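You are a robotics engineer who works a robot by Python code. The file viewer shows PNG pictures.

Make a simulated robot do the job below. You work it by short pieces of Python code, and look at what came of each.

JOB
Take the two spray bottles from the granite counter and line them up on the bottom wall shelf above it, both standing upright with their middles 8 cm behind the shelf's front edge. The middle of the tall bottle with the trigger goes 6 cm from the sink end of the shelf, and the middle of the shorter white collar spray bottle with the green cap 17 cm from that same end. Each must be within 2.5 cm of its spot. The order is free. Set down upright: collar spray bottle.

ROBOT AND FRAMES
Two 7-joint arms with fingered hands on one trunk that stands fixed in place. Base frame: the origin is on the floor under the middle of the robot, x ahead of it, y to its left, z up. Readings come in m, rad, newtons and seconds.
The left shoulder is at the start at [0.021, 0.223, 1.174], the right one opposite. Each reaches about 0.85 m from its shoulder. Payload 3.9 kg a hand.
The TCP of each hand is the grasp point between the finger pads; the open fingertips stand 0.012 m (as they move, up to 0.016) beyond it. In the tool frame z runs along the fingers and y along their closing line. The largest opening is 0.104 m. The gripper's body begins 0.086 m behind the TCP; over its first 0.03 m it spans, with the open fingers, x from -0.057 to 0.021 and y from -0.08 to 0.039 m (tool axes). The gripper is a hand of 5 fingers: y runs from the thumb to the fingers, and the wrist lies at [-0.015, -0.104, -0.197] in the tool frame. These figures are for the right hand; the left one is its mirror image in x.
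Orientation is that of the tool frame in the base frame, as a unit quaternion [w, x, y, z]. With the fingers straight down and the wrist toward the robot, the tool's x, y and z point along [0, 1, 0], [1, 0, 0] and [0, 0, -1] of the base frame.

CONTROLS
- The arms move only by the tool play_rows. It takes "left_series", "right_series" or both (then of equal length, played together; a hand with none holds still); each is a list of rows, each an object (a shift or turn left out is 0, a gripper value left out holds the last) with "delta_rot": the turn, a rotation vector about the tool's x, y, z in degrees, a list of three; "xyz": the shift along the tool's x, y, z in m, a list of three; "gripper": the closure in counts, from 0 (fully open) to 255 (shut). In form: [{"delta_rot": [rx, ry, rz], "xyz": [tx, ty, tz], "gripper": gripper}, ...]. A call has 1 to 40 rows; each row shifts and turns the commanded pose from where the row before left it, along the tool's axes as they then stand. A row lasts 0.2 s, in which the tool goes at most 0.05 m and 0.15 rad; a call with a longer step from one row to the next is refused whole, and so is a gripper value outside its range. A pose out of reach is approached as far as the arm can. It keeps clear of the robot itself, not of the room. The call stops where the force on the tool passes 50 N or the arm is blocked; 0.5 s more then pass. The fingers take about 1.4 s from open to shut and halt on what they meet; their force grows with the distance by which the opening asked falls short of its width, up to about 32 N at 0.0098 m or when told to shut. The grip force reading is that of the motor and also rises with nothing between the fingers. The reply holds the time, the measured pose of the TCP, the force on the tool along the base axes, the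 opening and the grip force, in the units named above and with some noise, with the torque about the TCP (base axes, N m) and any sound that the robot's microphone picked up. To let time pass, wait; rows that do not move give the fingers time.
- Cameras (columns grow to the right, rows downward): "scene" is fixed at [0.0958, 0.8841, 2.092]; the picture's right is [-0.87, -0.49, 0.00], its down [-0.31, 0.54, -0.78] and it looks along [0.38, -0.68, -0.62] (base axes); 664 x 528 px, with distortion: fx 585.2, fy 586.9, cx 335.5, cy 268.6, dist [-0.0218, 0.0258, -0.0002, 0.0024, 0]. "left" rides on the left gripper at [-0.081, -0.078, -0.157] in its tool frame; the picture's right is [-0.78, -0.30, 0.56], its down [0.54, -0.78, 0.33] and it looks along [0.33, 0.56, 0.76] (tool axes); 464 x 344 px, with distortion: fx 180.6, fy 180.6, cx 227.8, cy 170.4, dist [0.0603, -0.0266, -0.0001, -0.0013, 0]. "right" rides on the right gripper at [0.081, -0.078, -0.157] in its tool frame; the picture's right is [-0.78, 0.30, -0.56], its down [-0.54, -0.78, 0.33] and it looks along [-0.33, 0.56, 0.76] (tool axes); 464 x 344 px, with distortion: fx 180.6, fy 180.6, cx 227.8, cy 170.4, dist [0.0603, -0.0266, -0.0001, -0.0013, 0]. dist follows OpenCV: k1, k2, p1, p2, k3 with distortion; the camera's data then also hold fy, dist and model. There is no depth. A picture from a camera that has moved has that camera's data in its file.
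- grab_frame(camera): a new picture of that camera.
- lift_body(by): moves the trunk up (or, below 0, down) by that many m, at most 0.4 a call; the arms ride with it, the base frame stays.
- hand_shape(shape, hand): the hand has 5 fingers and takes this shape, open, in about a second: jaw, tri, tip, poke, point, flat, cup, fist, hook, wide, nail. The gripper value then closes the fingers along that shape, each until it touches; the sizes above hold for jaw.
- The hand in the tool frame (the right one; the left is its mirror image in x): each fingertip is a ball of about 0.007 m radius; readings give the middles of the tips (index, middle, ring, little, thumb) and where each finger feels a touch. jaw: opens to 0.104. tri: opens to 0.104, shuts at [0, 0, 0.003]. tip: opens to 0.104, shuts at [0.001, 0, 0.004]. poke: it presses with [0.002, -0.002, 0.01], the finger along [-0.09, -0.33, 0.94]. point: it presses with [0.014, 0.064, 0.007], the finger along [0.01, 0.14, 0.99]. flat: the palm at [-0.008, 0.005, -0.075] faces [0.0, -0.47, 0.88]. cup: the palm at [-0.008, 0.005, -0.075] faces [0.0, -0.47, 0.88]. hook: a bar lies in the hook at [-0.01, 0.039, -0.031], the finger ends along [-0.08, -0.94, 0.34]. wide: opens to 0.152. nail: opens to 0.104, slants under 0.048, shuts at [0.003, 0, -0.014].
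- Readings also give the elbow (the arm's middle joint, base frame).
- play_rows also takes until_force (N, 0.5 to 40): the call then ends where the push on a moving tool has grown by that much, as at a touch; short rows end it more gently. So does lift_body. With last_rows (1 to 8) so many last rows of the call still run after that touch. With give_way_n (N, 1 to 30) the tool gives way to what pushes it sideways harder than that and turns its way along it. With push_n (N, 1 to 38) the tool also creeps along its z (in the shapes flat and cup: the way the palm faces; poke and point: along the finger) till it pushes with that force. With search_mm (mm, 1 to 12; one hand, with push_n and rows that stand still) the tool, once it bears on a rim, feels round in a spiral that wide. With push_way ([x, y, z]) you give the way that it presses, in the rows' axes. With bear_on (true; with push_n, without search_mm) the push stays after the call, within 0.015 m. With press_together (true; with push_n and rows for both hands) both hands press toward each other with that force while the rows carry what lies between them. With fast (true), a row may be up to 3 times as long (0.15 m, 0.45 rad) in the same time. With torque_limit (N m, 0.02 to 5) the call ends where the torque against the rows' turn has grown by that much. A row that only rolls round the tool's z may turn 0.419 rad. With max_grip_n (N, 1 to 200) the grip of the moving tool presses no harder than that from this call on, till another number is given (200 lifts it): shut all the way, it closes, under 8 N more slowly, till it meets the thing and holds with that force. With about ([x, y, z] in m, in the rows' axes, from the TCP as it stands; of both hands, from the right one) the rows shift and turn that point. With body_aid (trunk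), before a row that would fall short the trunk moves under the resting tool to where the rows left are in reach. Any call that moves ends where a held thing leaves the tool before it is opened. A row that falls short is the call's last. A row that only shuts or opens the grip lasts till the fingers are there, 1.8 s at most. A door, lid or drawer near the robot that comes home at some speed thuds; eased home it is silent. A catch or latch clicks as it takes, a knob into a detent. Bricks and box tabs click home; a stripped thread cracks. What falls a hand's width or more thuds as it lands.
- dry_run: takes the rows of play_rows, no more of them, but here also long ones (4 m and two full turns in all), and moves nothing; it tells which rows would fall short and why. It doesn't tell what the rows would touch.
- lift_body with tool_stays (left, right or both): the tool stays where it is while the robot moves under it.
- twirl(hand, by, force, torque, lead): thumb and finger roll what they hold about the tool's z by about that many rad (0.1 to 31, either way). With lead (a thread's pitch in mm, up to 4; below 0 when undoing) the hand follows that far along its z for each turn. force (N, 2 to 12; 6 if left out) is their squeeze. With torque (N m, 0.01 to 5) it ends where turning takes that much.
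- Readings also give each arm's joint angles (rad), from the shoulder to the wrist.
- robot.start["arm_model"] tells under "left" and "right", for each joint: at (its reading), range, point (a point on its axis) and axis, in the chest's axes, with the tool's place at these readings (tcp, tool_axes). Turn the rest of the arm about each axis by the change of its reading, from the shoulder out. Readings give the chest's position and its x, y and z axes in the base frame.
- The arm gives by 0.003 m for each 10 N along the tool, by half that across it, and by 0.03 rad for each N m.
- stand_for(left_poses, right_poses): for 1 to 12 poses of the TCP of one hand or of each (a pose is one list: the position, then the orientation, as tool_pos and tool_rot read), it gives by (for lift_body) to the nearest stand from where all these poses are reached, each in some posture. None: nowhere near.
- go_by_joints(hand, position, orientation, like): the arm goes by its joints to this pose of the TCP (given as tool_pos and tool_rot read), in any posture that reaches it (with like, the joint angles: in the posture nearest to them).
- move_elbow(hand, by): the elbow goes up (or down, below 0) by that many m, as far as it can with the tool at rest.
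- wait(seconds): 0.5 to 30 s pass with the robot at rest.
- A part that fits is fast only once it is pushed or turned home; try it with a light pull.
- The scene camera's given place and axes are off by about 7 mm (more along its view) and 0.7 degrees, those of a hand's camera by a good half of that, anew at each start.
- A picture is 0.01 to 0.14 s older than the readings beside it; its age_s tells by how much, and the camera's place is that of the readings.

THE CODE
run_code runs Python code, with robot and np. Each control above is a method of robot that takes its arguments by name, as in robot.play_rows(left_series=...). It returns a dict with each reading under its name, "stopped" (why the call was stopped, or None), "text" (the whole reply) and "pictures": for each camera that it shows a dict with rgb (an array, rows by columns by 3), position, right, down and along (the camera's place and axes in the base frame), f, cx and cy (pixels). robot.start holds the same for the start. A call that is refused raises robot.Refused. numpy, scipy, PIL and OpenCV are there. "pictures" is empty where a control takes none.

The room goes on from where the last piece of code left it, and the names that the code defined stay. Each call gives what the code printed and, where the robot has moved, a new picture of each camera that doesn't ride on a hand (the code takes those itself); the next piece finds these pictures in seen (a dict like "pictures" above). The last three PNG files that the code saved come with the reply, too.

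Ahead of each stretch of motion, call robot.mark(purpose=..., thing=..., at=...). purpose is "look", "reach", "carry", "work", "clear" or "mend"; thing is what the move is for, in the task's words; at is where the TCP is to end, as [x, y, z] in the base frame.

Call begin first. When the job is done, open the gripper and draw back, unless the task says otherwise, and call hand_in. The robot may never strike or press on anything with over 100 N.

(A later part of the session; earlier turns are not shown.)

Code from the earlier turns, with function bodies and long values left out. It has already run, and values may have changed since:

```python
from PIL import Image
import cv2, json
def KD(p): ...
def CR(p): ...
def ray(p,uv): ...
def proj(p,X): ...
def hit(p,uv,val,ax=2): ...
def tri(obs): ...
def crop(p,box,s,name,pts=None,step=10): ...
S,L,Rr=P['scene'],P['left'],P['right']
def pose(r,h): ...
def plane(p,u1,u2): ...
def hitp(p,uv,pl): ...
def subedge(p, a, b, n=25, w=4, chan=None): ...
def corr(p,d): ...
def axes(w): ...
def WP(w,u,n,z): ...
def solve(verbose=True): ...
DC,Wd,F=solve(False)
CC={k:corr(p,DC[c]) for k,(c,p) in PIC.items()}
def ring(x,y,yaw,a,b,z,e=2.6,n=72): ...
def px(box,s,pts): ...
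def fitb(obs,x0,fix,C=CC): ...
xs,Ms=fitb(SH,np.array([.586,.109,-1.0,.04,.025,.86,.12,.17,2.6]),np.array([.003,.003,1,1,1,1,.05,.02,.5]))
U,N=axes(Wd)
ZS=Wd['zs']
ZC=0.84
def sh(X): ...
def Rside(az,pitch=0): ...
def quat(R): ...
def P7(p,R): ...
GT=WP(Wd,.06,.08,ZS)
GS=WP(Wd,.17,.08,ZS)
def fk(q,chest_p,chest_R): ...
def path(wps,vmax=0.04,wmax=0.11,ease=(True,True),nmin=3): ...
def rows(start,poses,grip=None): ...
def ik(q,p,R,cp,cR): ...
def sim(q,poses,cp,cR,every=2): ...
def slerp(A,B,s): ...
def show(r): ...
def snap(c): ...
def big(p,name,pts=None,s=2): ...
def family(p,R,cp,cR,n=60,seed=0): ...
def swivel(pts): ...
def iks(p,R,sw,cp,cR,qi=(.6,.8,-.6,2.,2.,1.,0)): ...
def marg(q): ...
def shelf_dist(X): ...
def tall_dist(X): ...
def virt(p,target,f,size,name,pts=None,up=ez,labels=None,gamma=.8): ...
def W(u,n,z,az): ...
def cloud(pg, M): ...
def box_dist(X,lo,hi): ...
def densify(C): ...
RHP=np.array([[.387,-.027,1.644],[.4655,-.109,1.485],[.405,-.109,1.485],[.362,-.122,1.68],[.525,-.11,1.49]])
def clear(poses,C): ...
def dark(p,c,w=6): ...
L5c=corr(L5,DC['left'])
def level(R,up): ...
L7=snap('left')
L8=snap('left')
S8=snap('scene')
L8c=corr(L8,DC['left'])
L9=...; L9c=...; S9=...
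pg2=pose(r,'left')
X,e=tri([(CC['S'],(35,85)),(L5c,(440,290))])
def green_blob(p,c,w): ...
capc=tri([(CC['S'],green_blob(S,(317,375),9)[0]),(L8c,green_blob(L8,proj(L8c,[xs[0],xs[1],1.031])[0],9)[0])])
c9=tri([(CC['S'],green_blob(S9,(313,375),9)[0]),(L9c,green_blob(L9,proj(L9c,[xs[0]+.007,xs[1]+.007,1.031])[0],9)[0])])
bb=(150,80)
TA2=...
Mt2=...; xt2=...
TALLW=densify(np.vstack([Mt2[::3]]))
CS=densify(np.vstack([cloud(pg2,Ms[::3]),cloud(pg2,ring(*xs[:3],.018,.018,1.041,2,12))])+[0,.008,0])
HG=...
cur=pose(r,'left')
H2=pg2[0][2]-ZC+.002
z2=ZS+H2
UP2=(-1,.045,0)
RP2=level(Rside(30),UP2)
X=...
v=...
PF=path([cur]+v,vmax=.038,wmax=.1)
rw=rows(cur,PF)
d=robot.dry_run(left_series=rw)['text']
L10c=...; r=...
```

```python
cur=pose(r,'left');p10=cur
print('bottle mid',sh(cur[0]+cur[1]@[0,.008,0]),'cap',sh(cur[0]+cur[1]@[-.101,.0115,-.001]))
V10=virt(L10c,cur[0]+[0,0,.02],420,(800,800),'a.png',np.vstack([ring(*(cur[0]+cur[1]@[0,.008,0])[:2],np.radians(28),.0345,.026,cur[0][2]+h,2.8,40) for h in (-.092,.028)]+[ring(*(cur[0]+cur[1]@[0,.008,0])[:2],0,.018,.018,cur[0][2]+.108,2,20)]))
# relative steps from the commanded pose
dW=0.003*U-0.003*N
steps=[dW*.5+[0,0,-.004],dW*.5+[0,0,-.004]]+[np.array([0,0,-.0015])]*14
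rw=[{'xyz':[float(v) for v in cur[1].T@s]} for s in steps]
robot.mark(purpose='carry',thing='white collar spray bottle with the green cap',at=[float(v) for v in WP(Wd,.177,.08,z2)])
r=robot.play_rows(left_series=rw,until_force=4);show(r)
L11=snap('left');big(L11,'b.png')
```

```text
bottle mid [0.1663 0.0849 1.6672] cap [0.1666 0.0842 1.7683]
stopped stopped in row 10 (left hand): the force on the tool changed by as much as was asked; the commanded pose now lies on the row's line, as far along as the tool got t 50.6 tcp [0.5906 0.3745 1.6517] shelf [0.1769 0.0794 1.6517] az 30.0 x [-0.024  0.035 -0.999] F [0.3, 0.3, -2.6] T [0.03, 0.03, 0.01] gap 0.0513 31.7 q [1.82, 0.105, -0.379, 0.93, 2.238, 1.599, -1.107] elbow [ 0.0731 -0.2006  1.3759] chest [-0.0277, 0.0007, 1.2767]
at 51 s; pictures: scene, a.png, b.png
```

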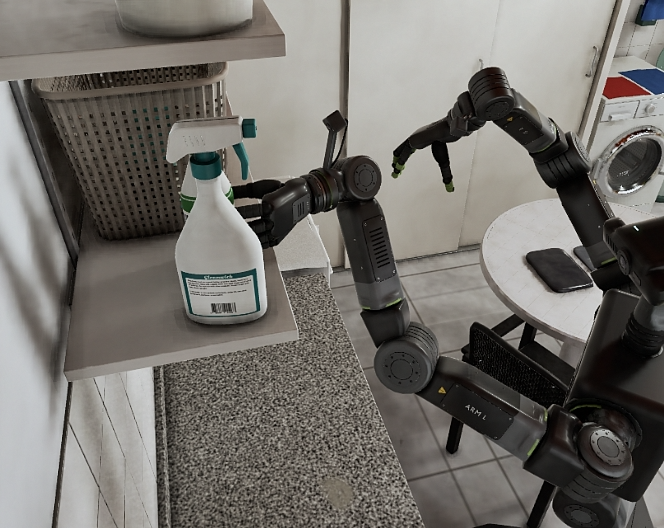

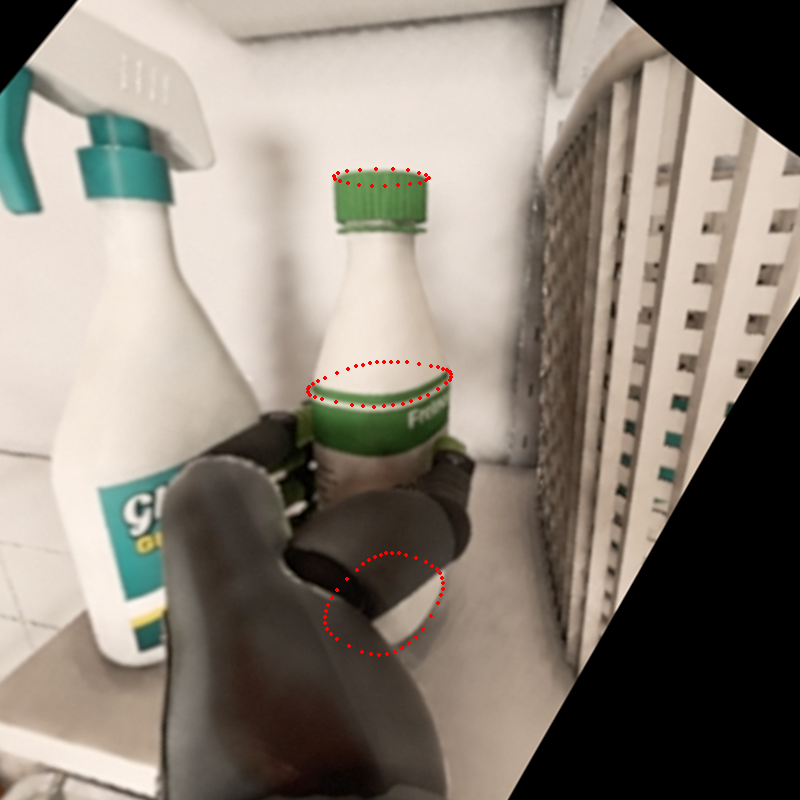

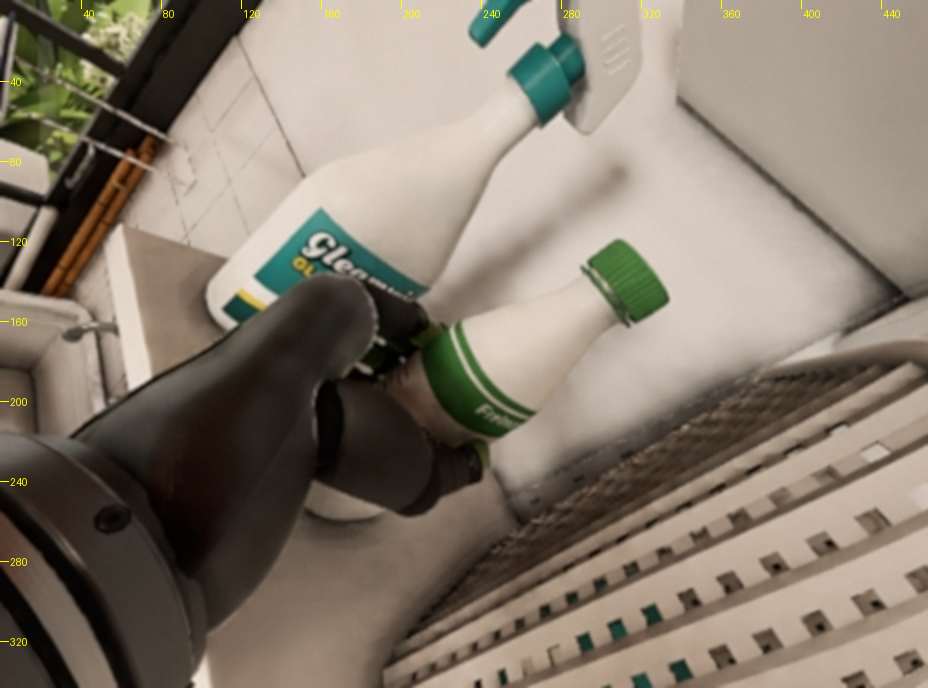

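```python
cur=pose(r,'left')
robot.mark(purpose='clear',thing='white collar spray bottle with the green cap',at=[float(v) for v in cur[0]-.15*cur[1][:,2]])
r=robot.play_rows(left_series=[{'xyz':[.0005,0,0]},{'gripper':45}]);show(r);print(r['left_fingertips'],r.get('left_touch'))
L12=snap('left');L12c=corr(L12,DC['left']);cur=pose(r,'left')
V12=virt(L12c,cur[0]+[0,0,.02],420,(800,800),'a.png')
zax=cur[1][:,2].copy();zax[2]=0;yax=cur[1][:,1].copy();yax[2]=0
v=[(cur[0]-.07*zax+.004*yax+[0,0,.002],cur[1]),W(.135,-.085,1.65,24)]
PG=path([cur]+v,vmax=.035,wmax=.1);print([sh(p).round(3) for p,_ in PG])
print(robot.dry_run(left_series=rows(cur,PG))['text'])
```

```text
stopped None t 53.1 tcp [0.5908 0.3745 1.6513] shelf [0.177  0.0796 1.6513] az 29.9 x [-0.024  0.036 -0.999] F [-0.1, -0.2, -0.3] T [-0.06, 0.02, 0.02] gap 0.089 0.0 q [1.819, 0.105, -0.379, 0.93, 2.238, 1.597, -1.103] elbow [ 0.0731 -0.2006  1.3759] chest [-0.0282, 0.0002, 1.276]
[[-0.0048, 0.0504, 0.004], [0.011, 0.0496, 0.0043], [0.0283, 0.051, 0.0006], [0.0437, 0.0506, -0.0163], [-0.0002, -0.0513, 0.003]] None
[array([0.174, 0.071, 1.652]), array([0.167, 0.053, 1.653]), array([0.159, 0.028, 1.653]), array([ 0.151, -0.001,  1.653]), array([ 0.144, -0.032,  1.653]), array([ 0.139, -0.057,  1.652]), array([ 0.136, -0.076,  1.651]), array([ 0.135, -0.085,  1.65 ])]
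every row is in reach
left fingertips at the last pose, as now bent (base frame): [[0.428, 0.335, 1.655], [0.427, 0.334, 1.639], [0.424, 0.334, 1.622], [0.409, 0.327, 1.607], [0.468, 0.242, 1.65]]
at 53 s; pictures: scene, a.png
```

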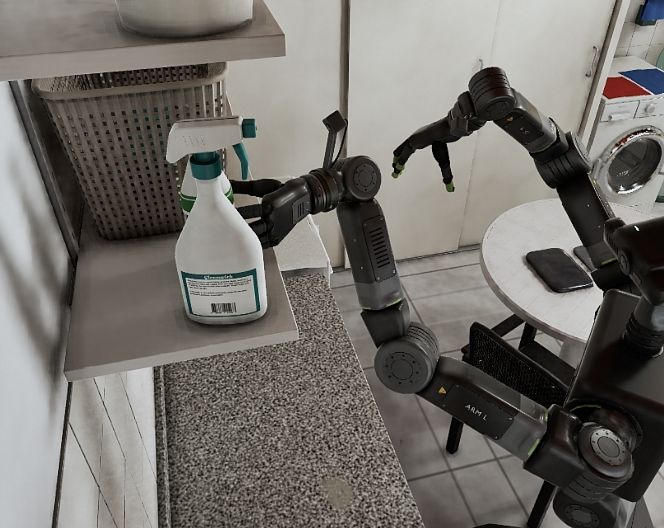

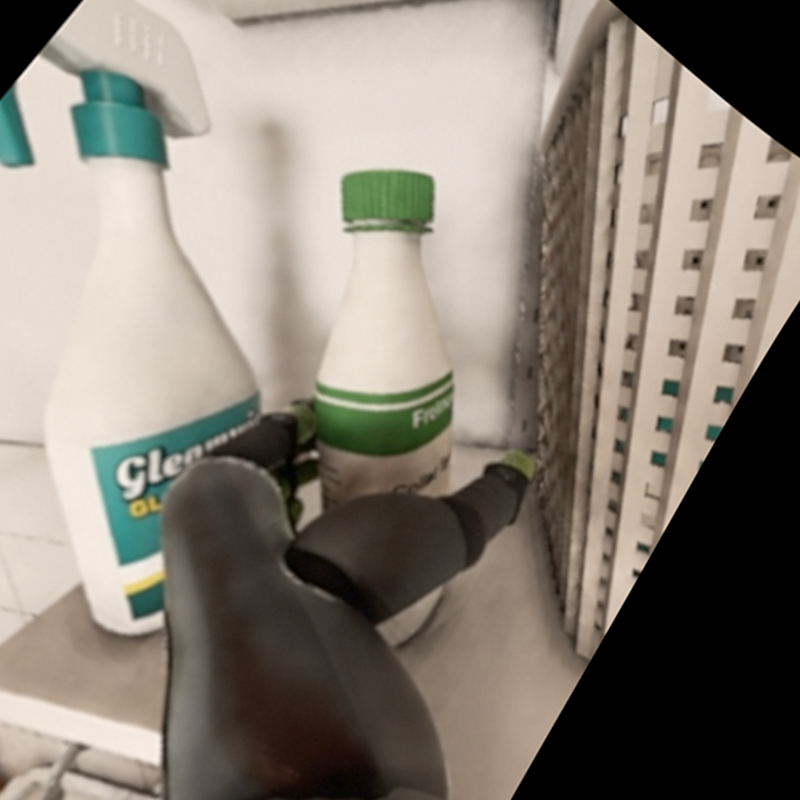

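```python
robot.mark(purpose='clear',thing='white collar spray bottle with the green cap',at=[float(v) for v in PG[-1][0]])
r=robot.play_rows(left_series=rows(cur,PG,grip={5:0}));show(r)
L13=snap('left');S13=snap('scene');L13c=corr(L13,DC['left'])
pts=np.vstack([[WP(Wd,u,0,ZS) for u in np.arange(0,.3,.02)],[WP(Wd,0,n,ZS) for n in np.arange(0,.29,.02)],ring(*GT[:2],0,.0,.0,ZS+.2,2,1),ring(*GS[:2],0,.018,.018,ZS+.2,2,16),ring(*GT[:2],0,.017,.017,ZS+.21,2,16)])
V13=virt(L13c,WP(Wd,.11,.08,1.66),700,(1000,900),'a.png',pts)
crop(S13,(130,60,380,350),4,'b.png',proj(CC['S'],pts))
```

```text
stopped None t 55.2 tcp [0.4434 0.2859 1.6499] shelf [ 0.1351 -0.0873  1.6499] az 24.3 x [ 0.002 -0.002 -1.   ] F [-0.2, -0.4, -0.2] T [-0.01, 0.04, -0.03] gap 0.0978 0.0 q [1.761, 0.038, -0.401, 1.553, 2.166, 1.995, -1.499] elbow [ 0.0963 -0.208   1.3561] chest [-0.0282, -0.0004, 1.2776]
at 55 s; pictures: scene, a.png, b.png
```

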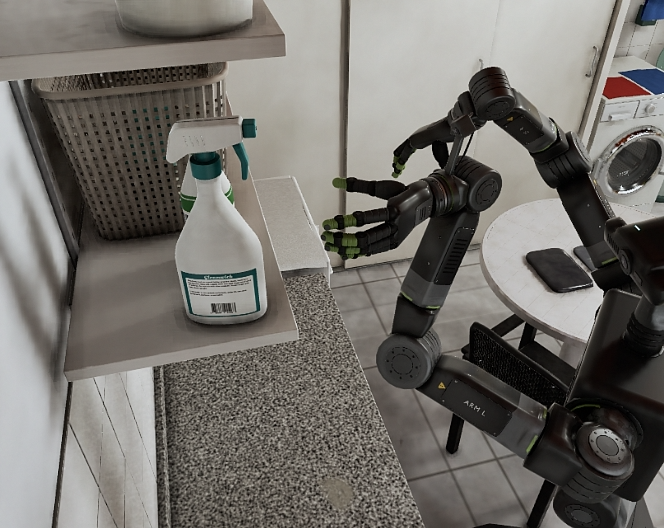

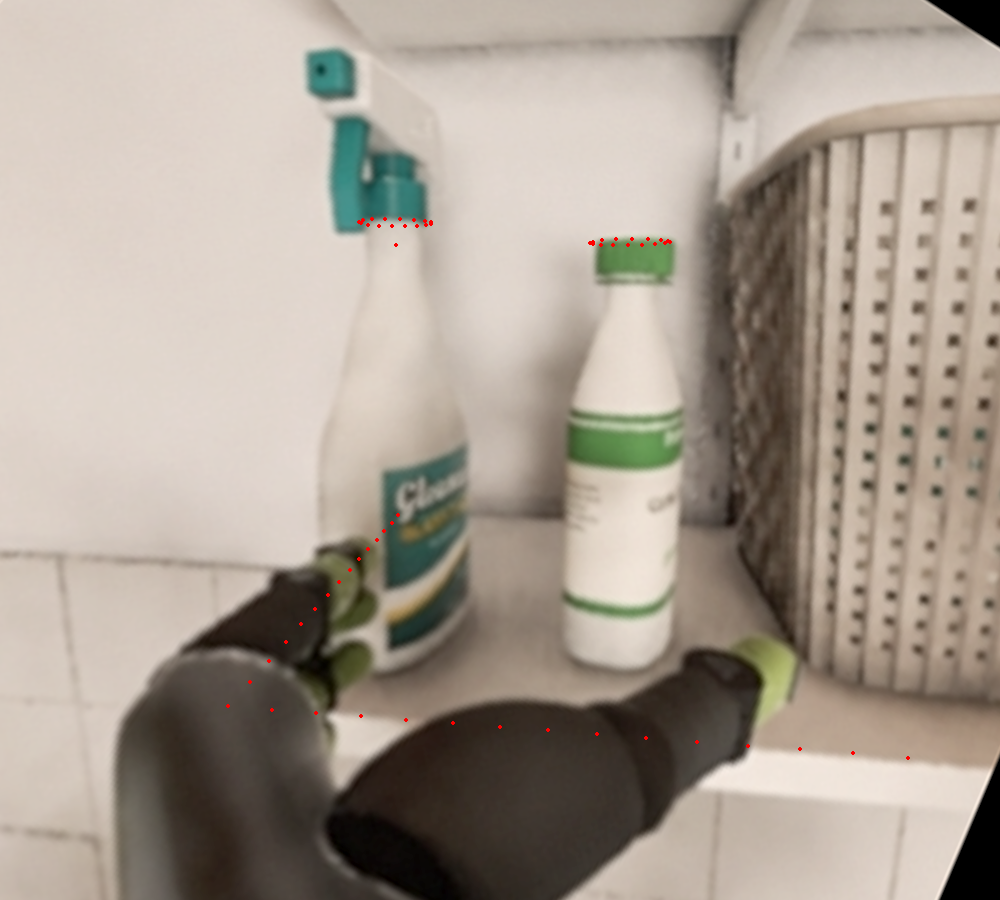

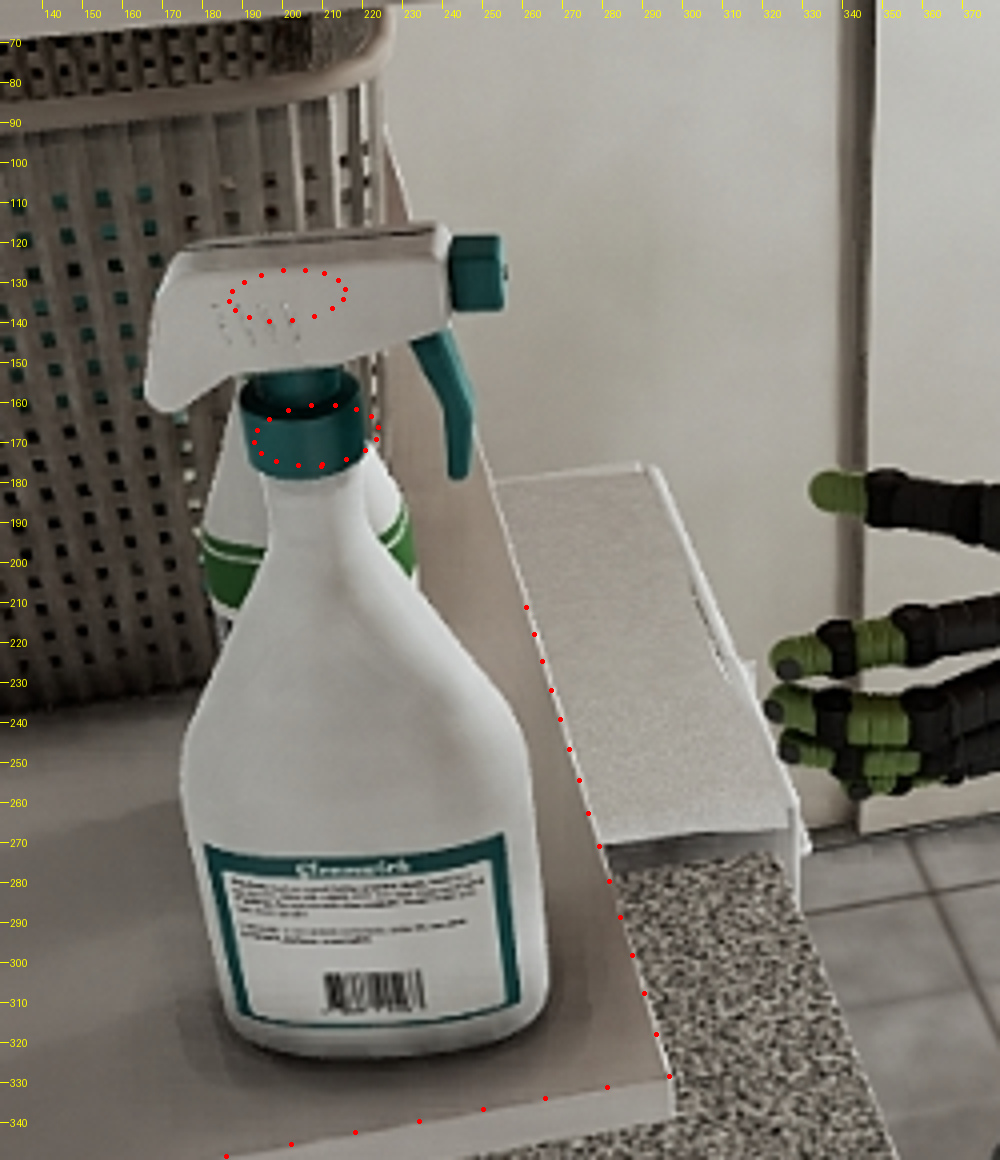

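```python
L11c=corr(L11,DC['left'])
X,e=tri([(CC['S'],(296.3,329)),(L11c,(61.5,112.5))]);print('corner',sh(X),e)
print('tall collar',[sh(a) if i==0 else a for i,a in enumerate(tri([(CC['S'],(205.3,164)),(V13,(396,198))]))])
o,dv=ray(V13,(635,258));o2,d2=ray(V12,(388,197));print('short cap',[sh(a) if i==0 else a for i,a in enumerate(tri([(V13,(635,258)),(V12,(388,197))]))])
print('short band, scene',sh(hit(CC['S'],(206,187),ZS+.12)))
a=S['rgb'][70:235,40:160].mean(2).astype(np.float32);b=S13['rgb'][70:235,40:160].mean(2).astype(np.float32);print('basket shift px',cv2.phaseCorrelate(a,b))
```

```text
corner [-0.0005  0.0014  1.5593] [0.0005, 0.0005]
tall collar [array([0.0584, 0.0832, 1.7785]), [0.0026, 0.0026]]
short cap [array([0.1726, 0.0782, 1.7522]), [0.0001, 0.0001]]
short band, scene [0.1746 0.084  1.6792]
basket shift px ((0.030379909860791088, -0.003901764300522359), 0.9253354101269333)
at 55 s; pictures: none, as the robot has not moved
```

Request:
hand_in()

```text
Handed in.
```

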